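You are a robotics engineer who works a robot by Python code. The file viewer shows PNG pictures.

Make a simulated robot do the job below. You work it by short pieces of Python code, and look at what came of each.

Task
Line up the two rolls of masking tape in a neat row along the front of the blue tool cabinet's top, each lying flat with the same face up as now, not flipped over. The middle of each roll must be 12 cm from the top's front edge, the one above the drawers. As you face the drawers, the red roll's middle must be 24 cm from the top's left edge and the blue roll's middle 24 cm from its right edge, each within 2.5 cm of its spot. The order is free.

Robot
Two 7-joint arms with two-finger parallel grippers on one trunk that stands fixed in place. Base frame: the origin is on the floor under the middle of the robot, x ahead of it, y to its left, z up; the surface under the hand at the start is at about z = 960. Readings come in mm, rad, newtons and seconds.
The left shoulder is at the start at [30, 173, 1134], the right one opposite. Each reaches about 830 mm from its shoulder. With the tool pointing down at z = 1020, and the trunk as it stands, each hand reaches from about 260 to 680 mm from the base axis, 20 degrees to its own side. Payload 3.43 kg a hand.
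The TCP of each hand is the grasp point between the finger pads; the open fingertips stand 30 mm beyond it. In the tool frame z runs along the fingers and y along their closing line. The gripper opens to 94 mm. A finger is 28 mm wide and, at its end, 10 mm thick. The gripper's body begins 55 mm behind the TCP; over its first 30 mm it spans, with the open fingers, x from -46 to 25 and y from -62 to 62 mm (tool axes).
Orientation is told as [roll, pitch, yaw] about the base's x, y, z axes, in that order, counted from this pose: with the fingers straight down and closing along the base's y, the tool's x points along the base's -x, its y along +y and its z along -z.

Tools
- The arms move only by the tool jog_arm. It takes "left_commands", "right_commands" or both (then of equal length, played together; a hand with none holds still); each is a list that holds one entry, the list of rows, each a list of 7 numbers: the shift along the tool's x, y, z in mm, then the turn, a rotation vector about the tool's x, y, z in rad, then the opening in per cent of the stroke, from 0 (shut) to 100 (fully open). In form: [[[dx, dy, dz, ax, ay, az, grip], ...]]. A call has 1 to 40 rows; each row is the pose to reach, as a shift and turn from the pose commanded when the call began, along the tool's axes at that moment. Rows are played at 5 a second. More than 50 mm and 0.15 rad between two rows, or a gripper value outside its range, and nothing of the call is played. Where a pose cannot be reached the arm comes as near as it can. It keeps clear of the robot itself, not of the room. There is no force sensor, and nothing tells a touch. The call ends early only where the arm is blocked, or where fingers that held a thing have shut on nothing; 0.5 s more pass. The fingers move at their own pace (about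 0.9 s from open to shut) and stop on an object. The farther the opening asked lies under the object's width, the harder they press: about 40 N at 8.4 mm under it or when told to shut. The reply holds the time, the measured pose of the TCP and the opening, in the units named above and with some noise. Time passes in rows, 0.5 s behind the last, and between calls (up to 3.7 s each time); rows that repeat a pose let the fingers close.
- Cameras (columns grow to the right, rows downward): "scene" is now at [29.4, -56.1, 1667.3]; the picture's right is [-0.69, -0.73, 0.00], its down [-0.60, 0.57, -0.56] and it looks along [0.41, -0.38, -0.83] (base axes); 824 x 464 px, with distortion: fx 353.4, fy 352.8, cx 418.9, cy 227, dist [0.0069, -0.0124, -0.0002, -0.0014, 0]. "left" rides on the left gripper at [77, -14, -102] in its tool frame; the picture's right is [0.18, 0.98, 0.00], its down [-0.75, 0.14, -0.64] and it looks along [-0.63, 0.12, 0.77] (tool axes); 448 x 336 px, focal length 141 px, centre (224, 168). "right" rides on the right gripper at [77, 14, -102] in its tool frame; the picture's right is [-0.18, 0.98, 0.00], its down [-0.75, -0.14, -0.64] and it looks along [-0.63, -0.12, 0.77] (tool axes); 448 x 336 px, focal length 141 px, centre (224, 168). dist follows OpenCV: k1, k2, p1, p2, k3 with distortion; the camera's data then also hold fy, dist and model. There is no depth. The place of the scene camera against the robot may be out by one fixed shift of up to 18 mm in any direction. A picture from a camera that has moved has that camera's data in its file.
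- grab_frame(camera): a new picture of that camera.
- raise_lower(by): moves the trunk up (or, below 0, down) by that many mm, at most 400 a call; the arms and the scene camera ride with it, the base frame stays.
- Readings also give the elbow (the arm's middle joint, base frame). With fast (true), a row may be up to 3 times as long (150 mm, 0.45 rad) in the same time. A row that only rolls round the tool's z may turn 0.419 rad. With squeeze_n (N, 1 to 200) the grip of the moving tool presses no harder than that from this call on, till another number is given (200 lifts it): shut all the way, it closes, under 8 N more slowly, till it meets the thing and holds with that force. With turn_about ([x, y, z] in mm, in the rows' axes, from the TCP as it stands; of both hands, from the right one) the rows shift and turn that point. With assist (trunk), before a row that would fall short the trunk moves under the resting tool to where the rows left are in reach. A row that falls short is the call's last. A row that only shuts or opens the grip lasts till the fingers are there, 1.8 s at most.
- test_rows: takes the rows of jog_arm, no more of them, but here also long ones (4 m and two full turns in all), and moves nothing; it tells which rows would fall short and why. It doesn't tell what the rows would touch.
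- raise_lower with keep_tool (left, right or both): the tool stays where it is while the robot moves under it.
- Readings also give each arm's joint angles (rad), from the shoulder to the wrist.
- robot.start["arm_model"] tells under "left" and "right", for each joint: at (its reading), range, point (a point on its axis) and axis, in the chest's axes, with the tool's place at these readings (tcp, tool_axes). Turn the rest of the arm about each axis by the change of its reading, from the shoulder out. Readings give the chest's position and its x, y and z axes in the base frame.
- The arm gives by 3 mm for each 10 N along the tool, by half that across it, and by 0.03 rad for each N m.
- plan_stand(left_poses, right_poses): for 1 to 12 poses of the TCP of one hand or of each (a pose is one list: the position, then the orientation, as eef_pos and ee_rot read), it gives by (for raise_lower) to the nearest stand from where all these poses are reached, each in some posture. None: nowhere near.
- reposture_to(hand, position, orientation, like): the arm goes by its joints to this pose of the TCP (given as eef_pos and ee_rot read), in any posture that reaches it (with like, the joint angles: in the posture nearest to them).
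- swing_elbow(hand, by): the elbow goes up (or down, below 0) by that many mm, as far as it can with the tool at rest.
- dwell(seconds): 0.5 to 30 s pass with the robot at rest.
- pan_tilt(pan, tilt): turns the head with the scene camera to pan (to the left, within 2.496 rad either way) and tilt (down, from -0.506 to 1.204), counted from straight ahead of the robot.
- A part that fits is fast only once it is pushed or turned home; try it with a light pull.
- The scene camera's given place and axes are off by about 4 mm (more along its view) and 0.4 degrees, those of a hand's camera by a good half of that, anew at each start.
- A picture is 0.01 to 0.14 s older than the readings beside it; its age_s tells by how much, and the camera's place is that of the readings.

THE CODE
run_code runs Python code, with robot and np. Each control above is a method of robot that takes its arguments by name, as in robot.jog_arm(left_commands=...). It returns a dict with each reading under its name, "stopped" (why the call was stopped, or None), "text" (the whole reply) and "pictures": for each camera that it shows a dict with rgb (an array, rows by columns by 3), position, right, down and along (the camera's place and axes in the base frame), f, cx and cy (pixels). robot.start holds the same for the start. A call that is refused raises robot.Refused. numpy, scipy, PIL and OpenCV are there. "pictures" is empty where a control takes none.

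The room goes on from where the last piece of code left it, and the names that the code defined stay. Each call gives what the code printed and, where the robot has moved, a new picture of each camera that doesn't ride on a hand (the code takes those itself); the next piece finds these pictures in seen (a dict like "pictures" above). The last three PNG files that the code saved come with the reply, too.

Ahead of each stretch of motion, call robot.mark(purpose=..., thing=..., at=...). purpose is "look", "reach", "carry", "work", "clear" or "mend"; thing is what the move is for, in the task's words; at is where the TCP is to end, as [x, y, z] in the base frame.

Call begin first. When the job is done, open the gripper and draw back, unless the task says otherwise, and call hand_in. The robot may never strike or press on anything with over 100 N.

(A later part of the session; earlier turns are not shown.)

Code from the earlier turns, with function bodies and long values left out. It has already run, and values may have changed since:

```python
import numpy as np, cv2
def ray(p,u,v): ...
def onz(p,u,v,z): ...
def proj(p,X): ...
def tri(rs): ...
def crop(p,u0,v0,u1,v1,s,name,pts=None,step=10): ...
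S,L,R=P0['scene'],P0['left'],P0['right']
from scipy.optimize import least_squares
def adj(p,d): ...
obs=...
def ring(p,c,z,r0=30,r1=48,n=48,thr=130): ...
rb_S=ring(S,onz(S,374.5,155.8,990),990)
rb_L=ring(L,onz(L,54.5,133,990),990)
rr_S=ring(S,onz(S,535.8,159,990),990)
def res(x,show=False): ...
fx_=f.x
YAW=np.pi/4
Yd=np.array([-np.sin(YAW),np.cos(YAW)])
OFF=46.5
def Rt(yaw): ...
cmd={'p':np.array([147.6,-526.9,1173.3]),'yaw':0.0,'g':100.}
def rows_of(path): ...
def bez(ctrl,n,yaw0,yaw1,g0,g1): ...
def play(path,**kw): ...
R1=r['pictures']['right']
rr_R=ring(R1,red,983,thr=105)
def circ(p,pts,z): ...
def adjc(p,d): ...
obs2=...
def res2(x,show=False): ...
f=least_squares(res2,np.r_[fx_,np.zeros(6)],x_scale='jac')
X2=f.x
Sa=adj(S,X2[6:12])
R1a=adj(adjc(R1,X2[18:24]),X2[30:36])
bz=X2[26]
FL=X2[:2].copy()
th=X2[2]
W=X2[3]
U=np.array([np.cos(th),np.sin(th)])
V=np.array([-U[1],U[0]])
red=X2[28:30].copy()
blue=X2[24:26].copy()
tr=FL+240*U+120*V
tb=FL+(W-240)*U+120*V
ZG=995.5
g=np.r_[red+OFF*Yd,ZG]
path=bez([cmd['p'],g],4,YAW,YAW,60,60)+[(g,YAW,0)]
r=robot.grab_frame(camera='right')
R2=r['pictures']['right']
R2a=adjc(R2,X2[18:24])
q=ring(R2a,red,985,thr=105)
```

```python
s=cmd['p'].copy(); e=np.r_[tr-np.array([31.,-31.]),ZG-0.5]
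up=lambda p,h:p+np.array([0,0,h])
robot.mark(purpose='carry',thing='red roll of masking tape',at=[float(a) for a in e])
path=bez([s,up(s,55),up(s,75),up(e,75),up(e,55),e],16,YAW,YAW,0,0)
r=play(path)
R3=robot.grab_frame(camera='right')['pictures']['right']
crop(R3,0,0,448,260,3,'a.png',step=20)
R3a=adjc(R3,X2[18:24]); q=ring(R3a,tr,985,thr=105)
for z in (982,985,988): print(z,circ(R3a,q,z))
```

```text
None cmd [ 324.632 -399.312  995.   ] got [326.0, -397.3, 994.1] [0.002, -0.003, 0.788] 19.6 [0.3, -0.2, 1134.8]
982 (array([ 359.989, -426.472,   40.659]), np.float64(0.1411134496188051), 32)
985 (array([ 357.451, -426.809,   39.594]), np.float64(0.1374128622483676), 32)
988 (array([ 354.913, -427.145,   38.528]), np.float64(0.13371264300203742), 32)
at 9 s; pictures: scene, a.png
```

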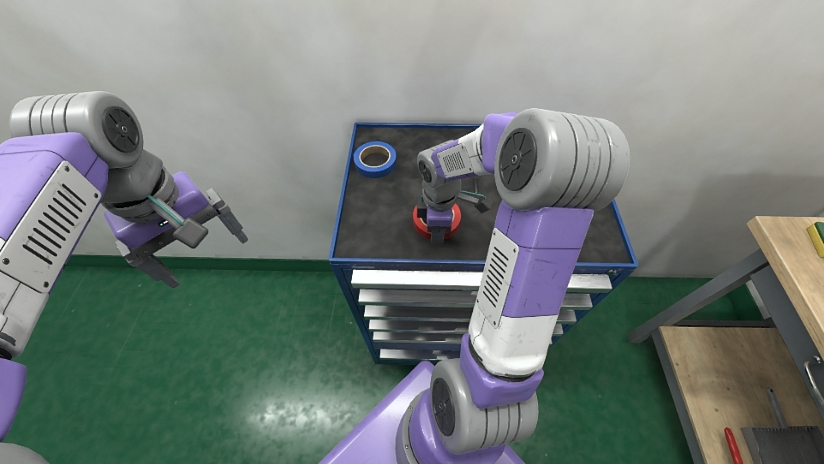

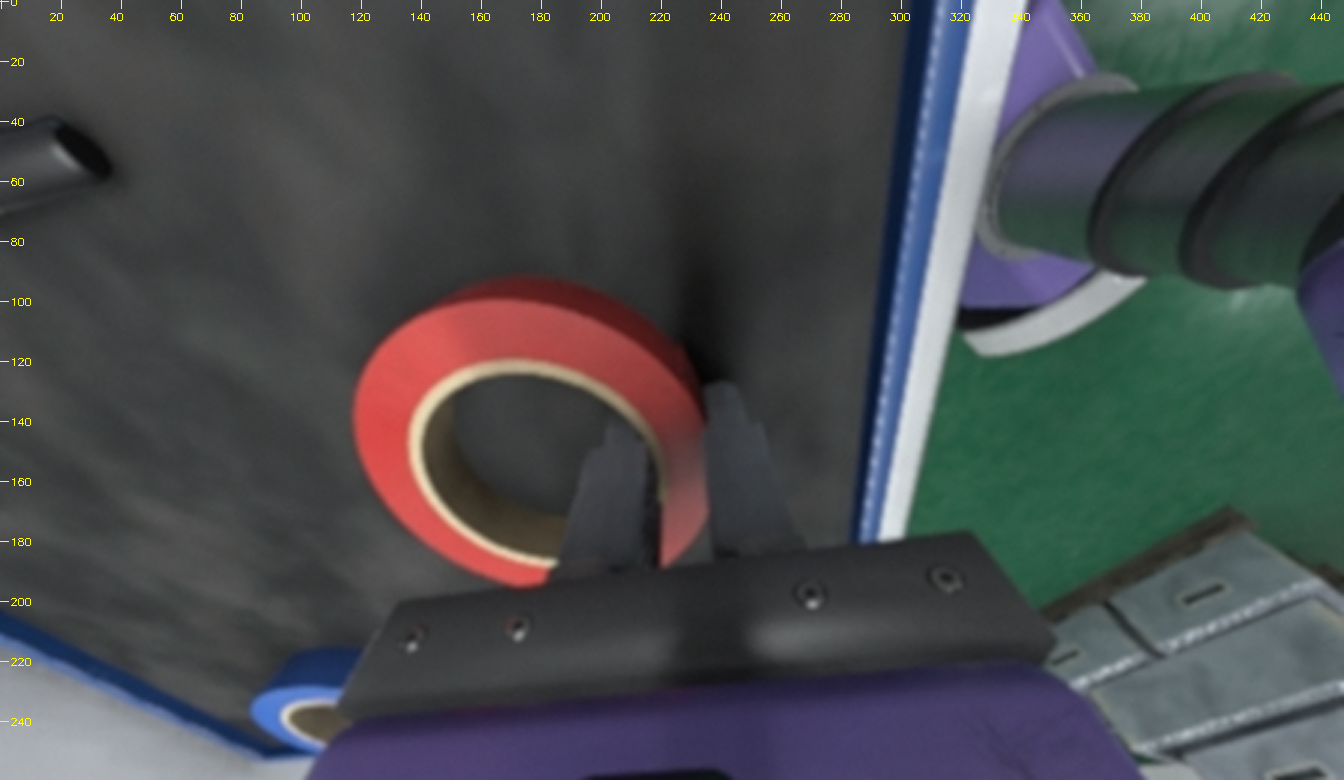

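```python
print('front edge offs',[(onz(R3a,a,b,X2[5])[:2]-FL)@V for a,b in((326,0),(293.5,180))])
s=cmd['p'].copy()
robot.mark(purpose='clear',thing='red roll of masking tape',at=[float(a) for a in s])
r=play([(s,YAW,60)])
assert r['right_grip_width']>48
e=np.r_[blue+45*Yd,1045]
robot.mark(purpose='reach',thing='blue roll of masking tape',at=[float(e[0]),float(e[1]),ZG])
r=play(bez([s,up(s,60),up(s,90),up(e,45),e],12,YAW,YAW,60,60))
R4=robot.grab_frame(camera='right')['pictures']['right']
R4a=adjc(R4,X2[18:24]); q=ring(R4a,blue,985,thr=120)
crop(R4,0,0,448,260,3,'a.png',pts=q,step=20)
for z in (982,985,988): print(z,circ(R4a,q,z))
print(blue)
```

```text
front edge offs [np.float64(-1.8379151653178334), np.float64(-2.082967646985559)]
None cmd [ 324.632 -399.312  995.   ] got [325.9, -397.5, 994.1] [0.0, -0.004, 0.788] 56.4 [0.3, -0.2, 1134.8]
None cmd [ 574.08  -413.934 1045.   ] got [575.2, -412.2, 1043.8] [0.002, -0.003, 0.788] 56.4 [0.4, -0.2, 1134.8]
982 (array([ 607.965, -446.276,   40.326]), np.float64(0.11418480236984835), 40)
985 (array([ 606.221, -446.465,   39.589]), np.float64(0.11209967950759574), 40)
988 (array([ 604.477, -446.653,   38.853]), np.float64(0.11001458901723464), 40)
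[ 605.9   -445.754]
at 13 s; pictures: scene, a.png
```

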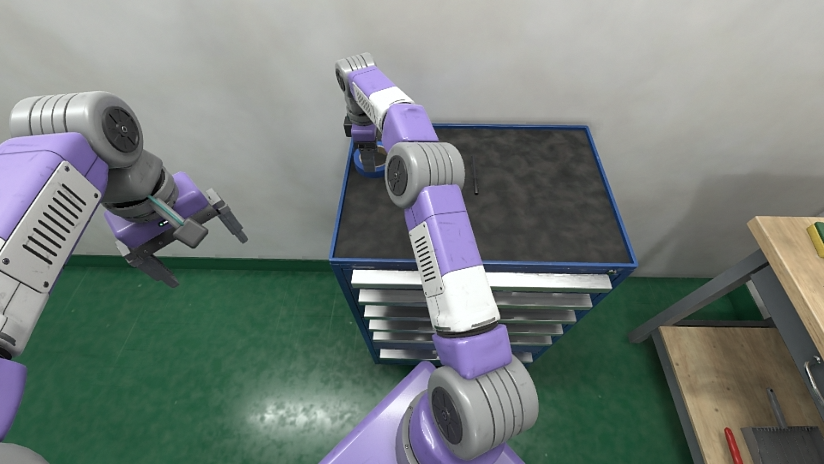

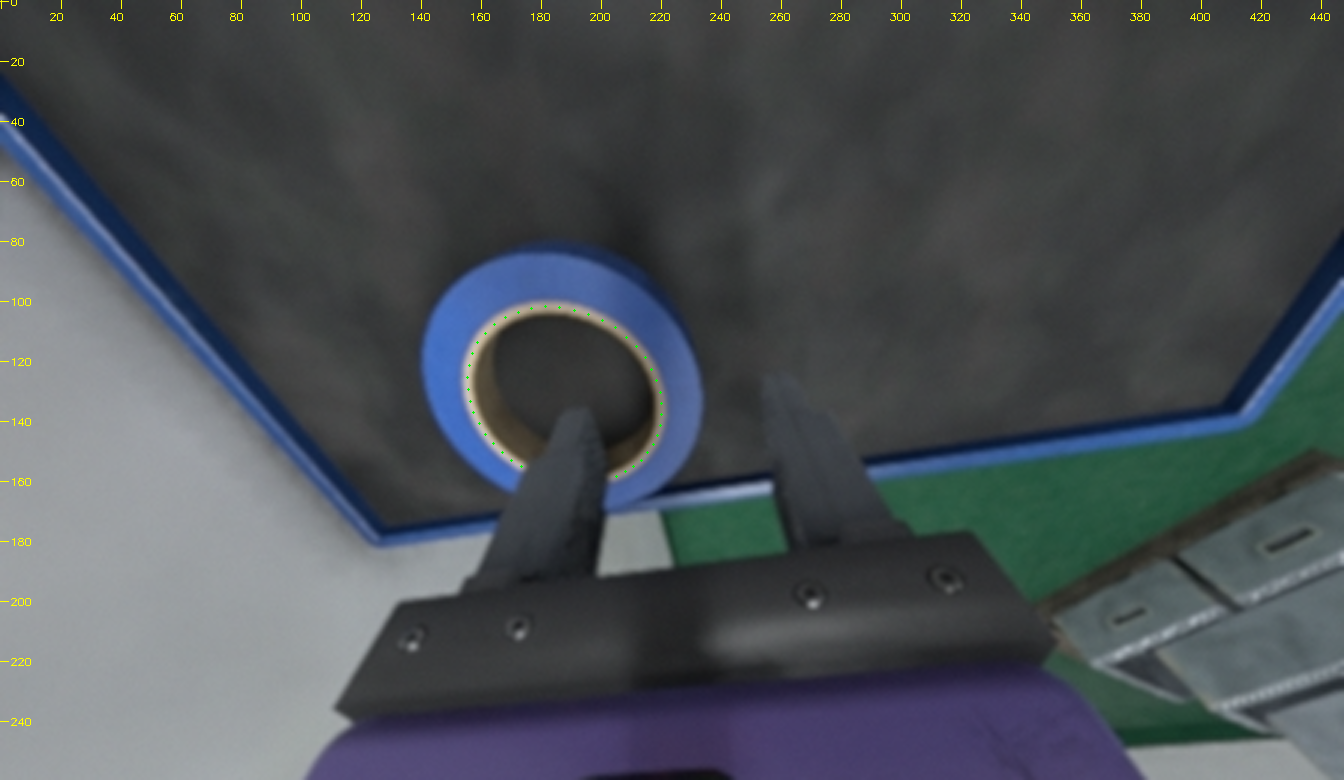

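```python
print('corners',[(np.array([U,V])@(onz(R4a,a,b,X2[5])[:2]-FL)) for a,b in((416,140.5),(124.5,182))])
g=np.array([574.2,-416.8,ZG])
robot.mark(purpose='reach',thing='blue roll of masking tape',at=[float(a) for a in g])
r=play(bez([cmd['p'],g],4,YAW,YAW,60,60)+[(g,YAW,0)],squeeze_n=30)
R5=robot.grab_frame(camera='right')['pictures']['right']
R5a=adjc(R5,X2[18:24]); q=ring(R5a,blue,985,thr=120)
crop(R5,0,0,448,260,3,'a.png',pts=q,step=20)
for z in (982,985,988): print(z,circ(R5a,q,z))
s=cmd['p'].copy(); e=np.r_[tb-np.array([31.,-31.]),ZG-0.5]
path=bez([s,up(s,75),up(s,100),up(e,110),up(e,85),e],20,YAW,YAW,0,0)
for p,_,_ in path: print(p,round(np.linalg.norm(p[:2]+[31,-31]-[357.4,-426.8])))
print(robot.test_rows(right_commands=[rows_of(path)])['text'])
```

```text
corners [array([1.224, 2.445]), array([  0.698, 459.085])]
None cmd [ 574.2 -416.8  995.5] got [573.2, -414.6, 995.8] [0.002, -0.003, 0.788] 19.4 [0.3, -0.2, 1134.8]
982 (array([ 607.91 , -443.904,   40.917]), np.float64(0.16075239649429146), 29)
985 (array([ 605.383, -444.251,   39.857]), np.float64(0.15658406286296386), 29)
988 (array([ 602.855, -444.599,   38.796]), np.float64(0.1524158365424616), 29)
[ 574.198 -416.801  998.62 ] 249
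[ 574.046 -416.849 1007.9  ] 249
[ 572.323 -417.392 1022.986] 247
[ 563.818 -420.074 1041.541] 239
[ 544.487 -426.171 1057.258] 220
[ 517.664 -434.631 1068.218] 195
[ 486.176 -444.562 1075.846] 167
[ 451.508 -455.496 1081.089] 139
[ 414.774 -467.082 1084.389] 114
[ 377.002 -478.995 1085.917] 97
[ 339.203 -490.917 1085.68 ] 96
[ 302.393 -502.526 1083.527] 109
[ 267.623 -513.493 1079.103] 132
[ 236.099 -523.435 1071.68 ] 156
[ 209.66  -531.774 1059.821] 179
[ 192.114 -537.308 1042.055] 195
[ 185.658 -539.344 1022.554] 201
[ 184.464 -539.72  1007.401] 202
[ 184.36  -539.753  998.12 ] 202
[ 184.359 -539.754  995.   ] 202
every row is in reach
at 16 s; pictures: scene, a.png
```

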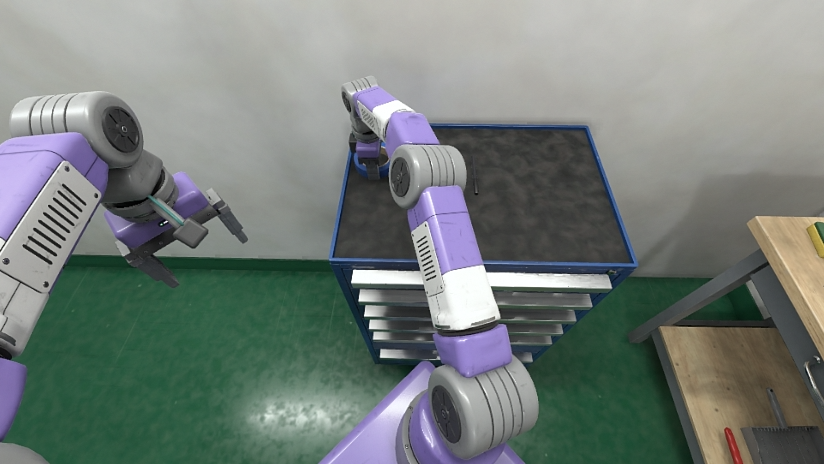

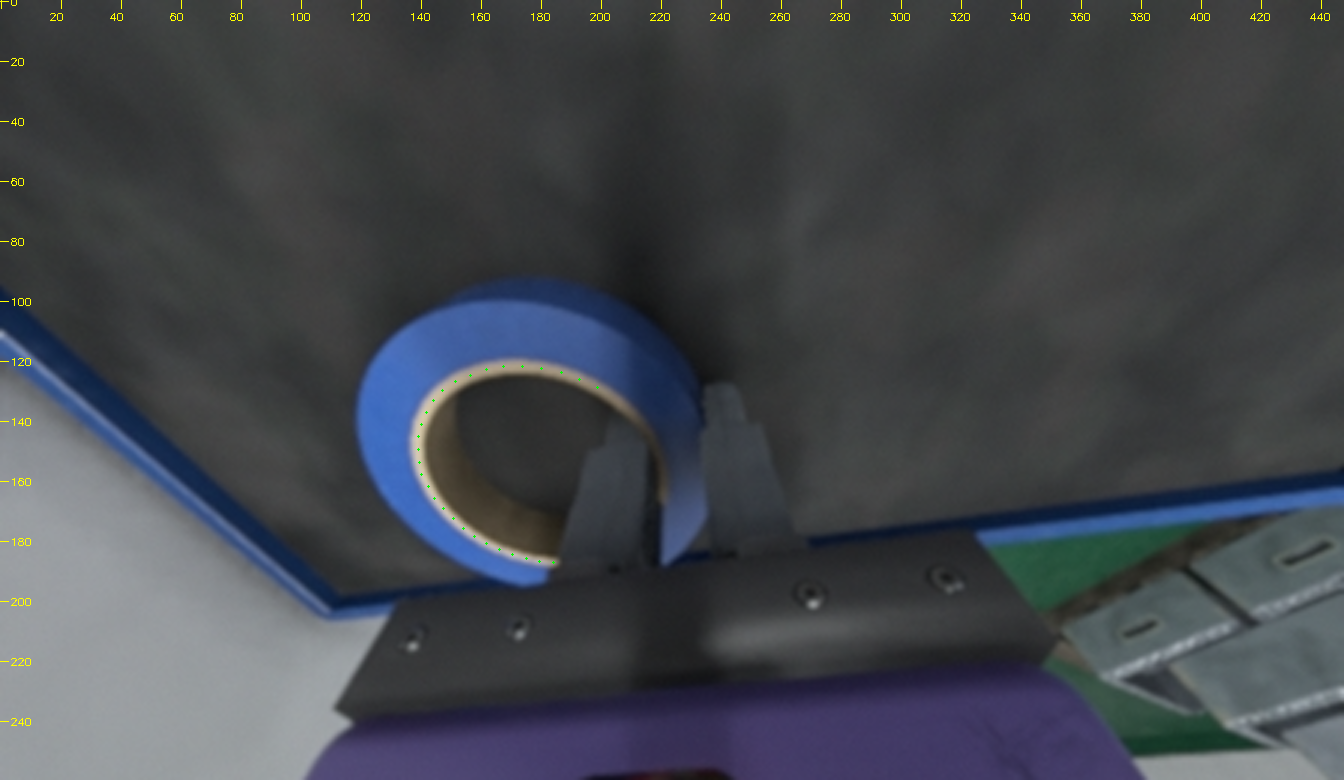

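```python
robot.mark(purpose='carry',thing='blue roll of masking tape',at=[float(a) for a in e])
r=play(path)
R6=robot.grab_frame(camera='right')['pictures']['right']
R6a=adjc(R6,X2[18:24]); q=ring(R6a,tb,985,thr=120)
crop(R6,0,0,448,260,3,'a.png',pts=q,step=20)
for z in (982,985,988): print(z,circ(R6a,q,z))
print(tb)
```

```text
None cmd [ 184.359 -539.754  995.   ] got [184.3, -539.5, 995.8] [0.0, -0.003, 0.788] 19.0 [0.3, -0.2, 1134.5]
982 (array([ 218.31 , -569.329,   40.883]), np.float64(0.19547320475553198), 28)
985 (array([ 215.789, -569.665,   39.826]), np.float64(0.19036516551715793), 28)
988 (array([ 213.268, -570.001,   38.769]), np.float64(0.18526052509183913), 28)
[ 215.359 -570.754]
at 20 s; pictures: scene, a.png
```

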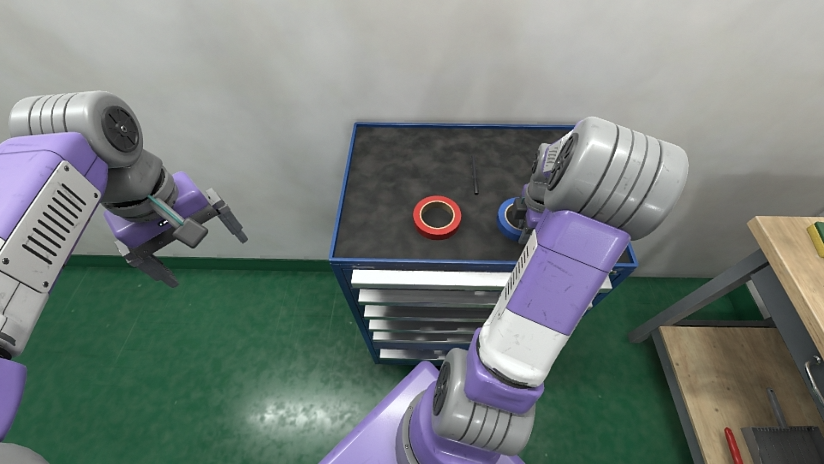

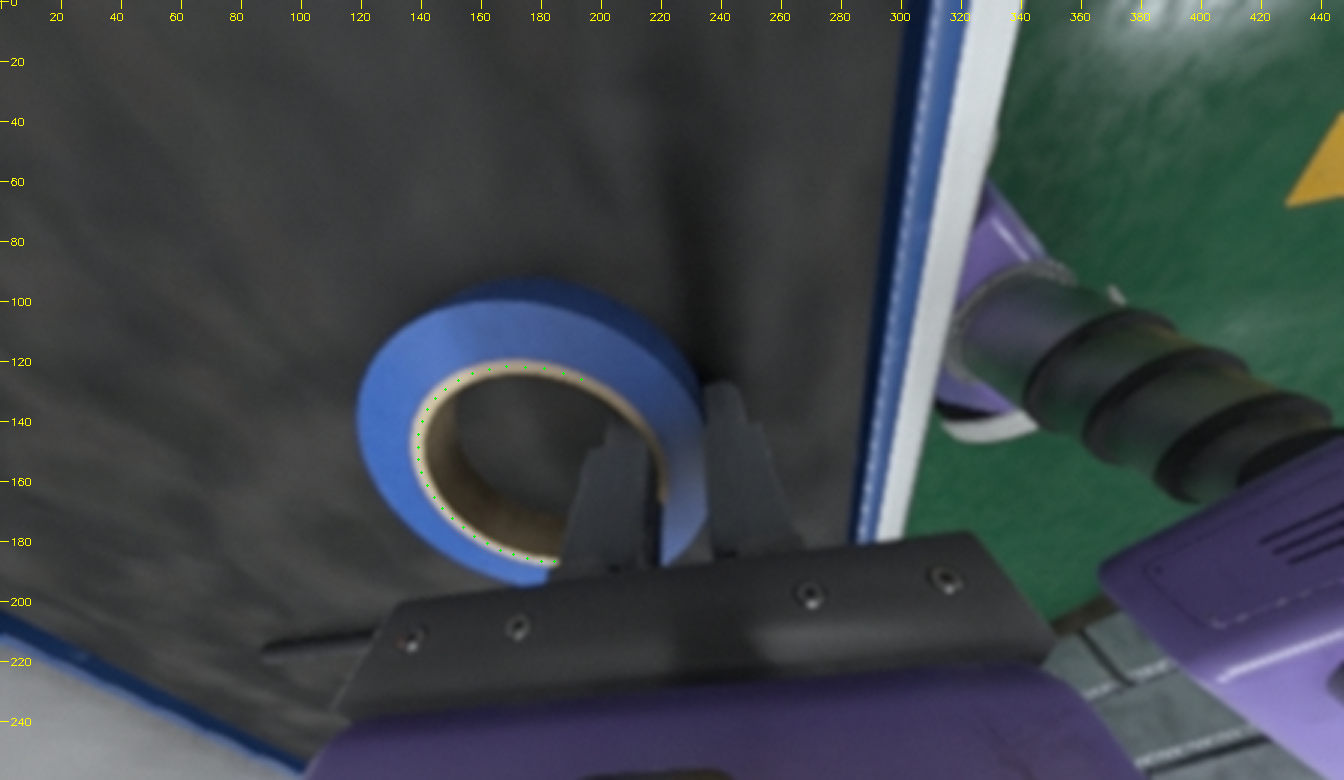

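```python
s=cmd['p'].copy(); e=np.array([140.,-545.,1160.])
robot.mark(purpose='clear',thing='blue roll of masking tape',at=[float(a) for a in e])
pp=bez([s,up(s,70),up(s,120),e],8,YAW,YAW,60,60)
pp=[(p,y,60 if p[2]<1060 else 100) for p,y,_ in pp]
r=play([(s,YAW,60)]+pp)
S7=robot.grab_frame(camera='scene')['pictures']['scene']; R7=robot.grab_frame(camera='right')['pictures']['right']
S7a=adj(S7,X2[6:12]); R7a=adjc(R7,X2[18:24])
for n,c,t in(('red scene',S7a,tr),('blue scene',S7a,tb),('blue hand',R7a,tb)):
    q=ring(c,t,985,thr=120)
    if len(q)>8:
        x,sd,k=circ(c,q,985); d=x[:2]-FL
        print(n,'from left',round(d@U,1),'from right',round(W-d@U,1),'from front',round(d@V,1),'r',round(x[2],1),round(sd,2),k)
crop(S7,320,100,660,290,4,'a.png',step=20); crop(R7,0,0,448,260,3,'b.png',step=20)
```

```text
None cmd [ 140. -545. 1160.] got [138.6, -544.6, 1159.8] [-0.003, -0.003, 0.789] 93.9 [0.2, -0.2, 1134.4]
red scene from left 238.4 from right 440.1 from front 119.7 r 39.6 0.27 48
blue scene from left 437.9 from right 240.6 from front 118.7 r 39.7 0.3 48
blue hand from left 438.0 from right 240.5 from front 118.1 r 39.8 0.13 48
at 23 s; pictures: scene, a.png, b.png
```

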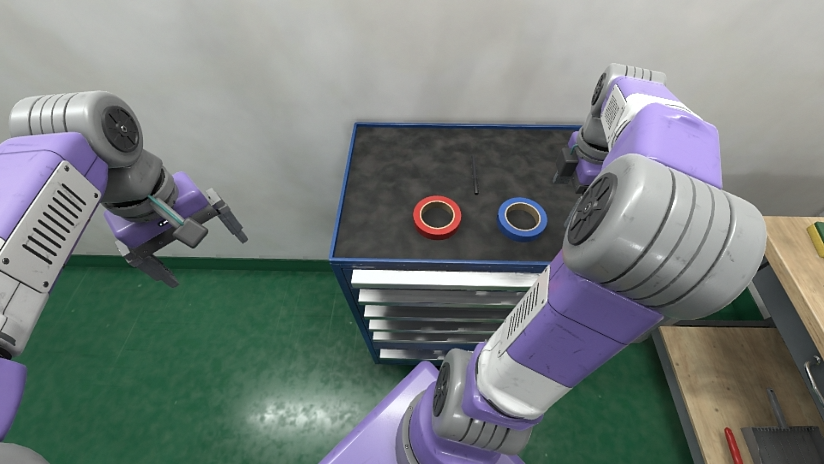

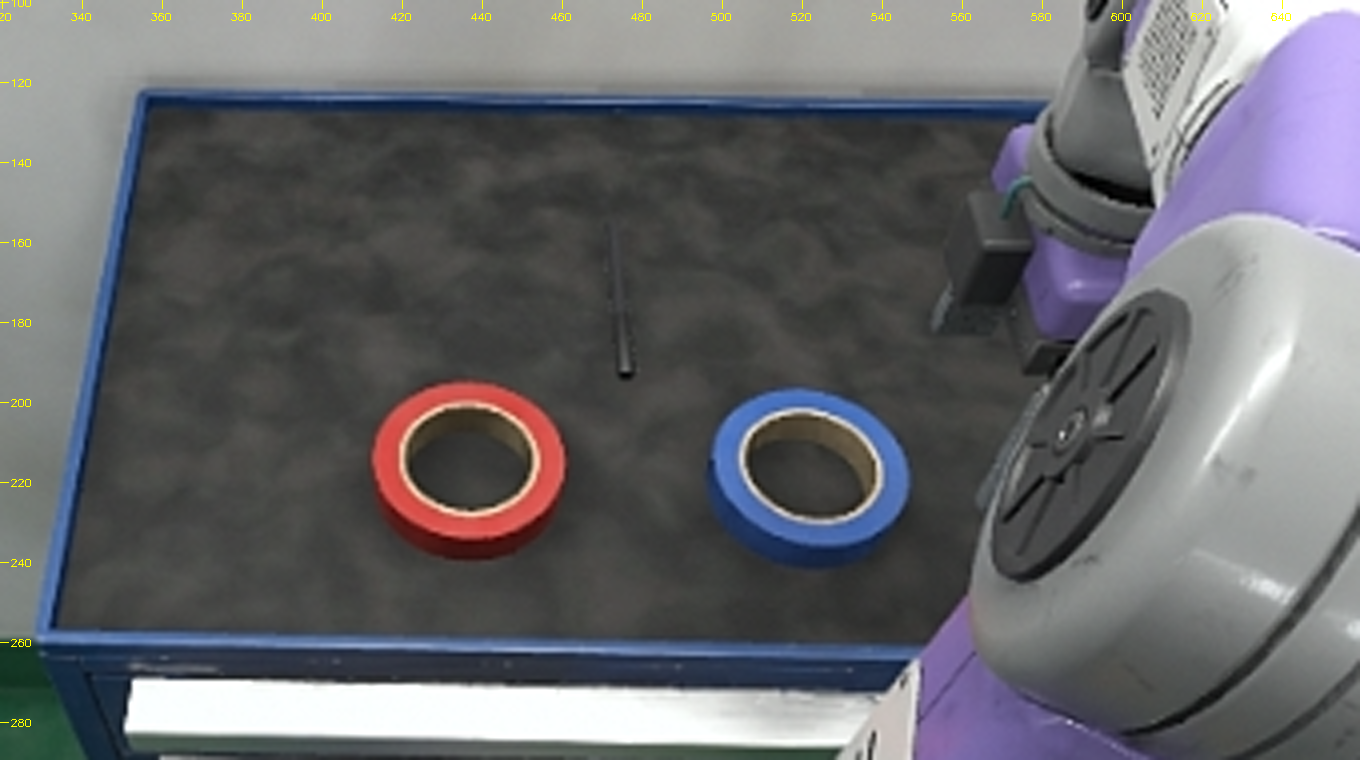

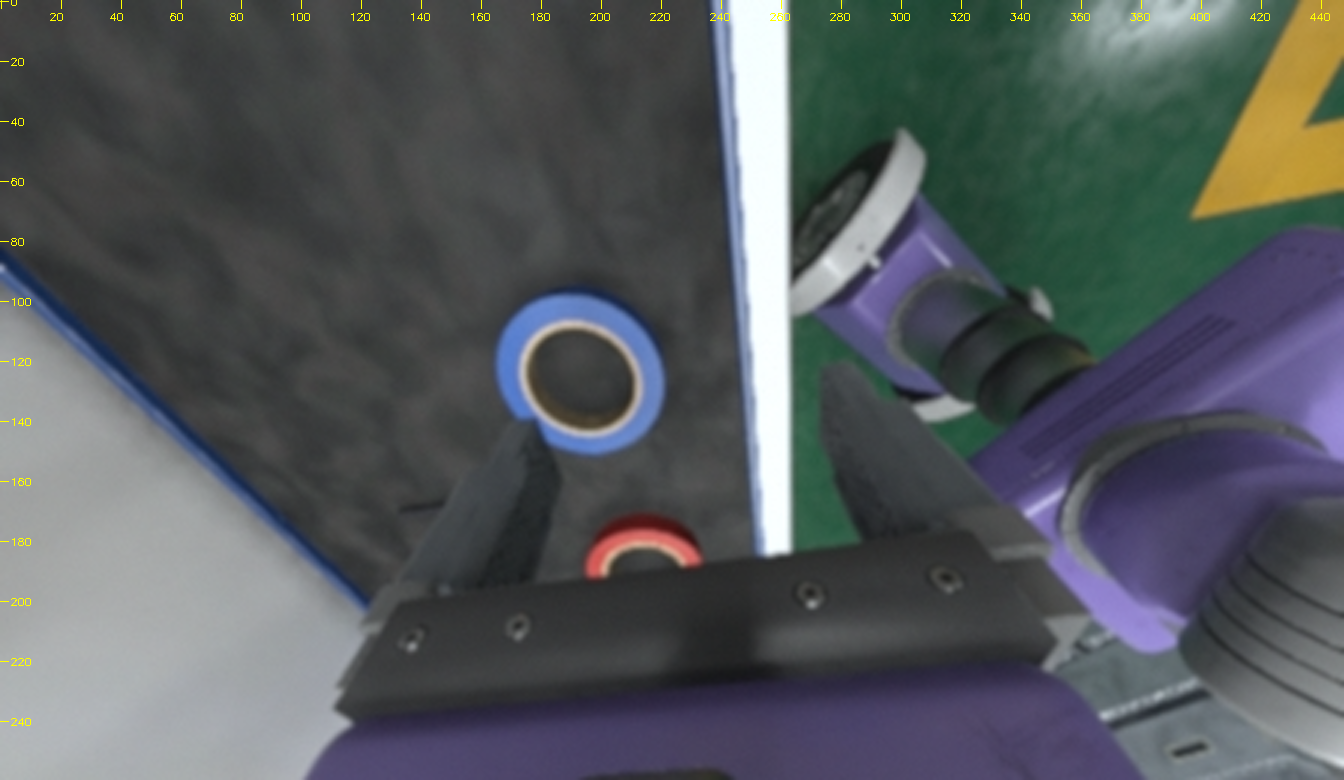

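Request:
hand_in()

```text
Handed in.
```

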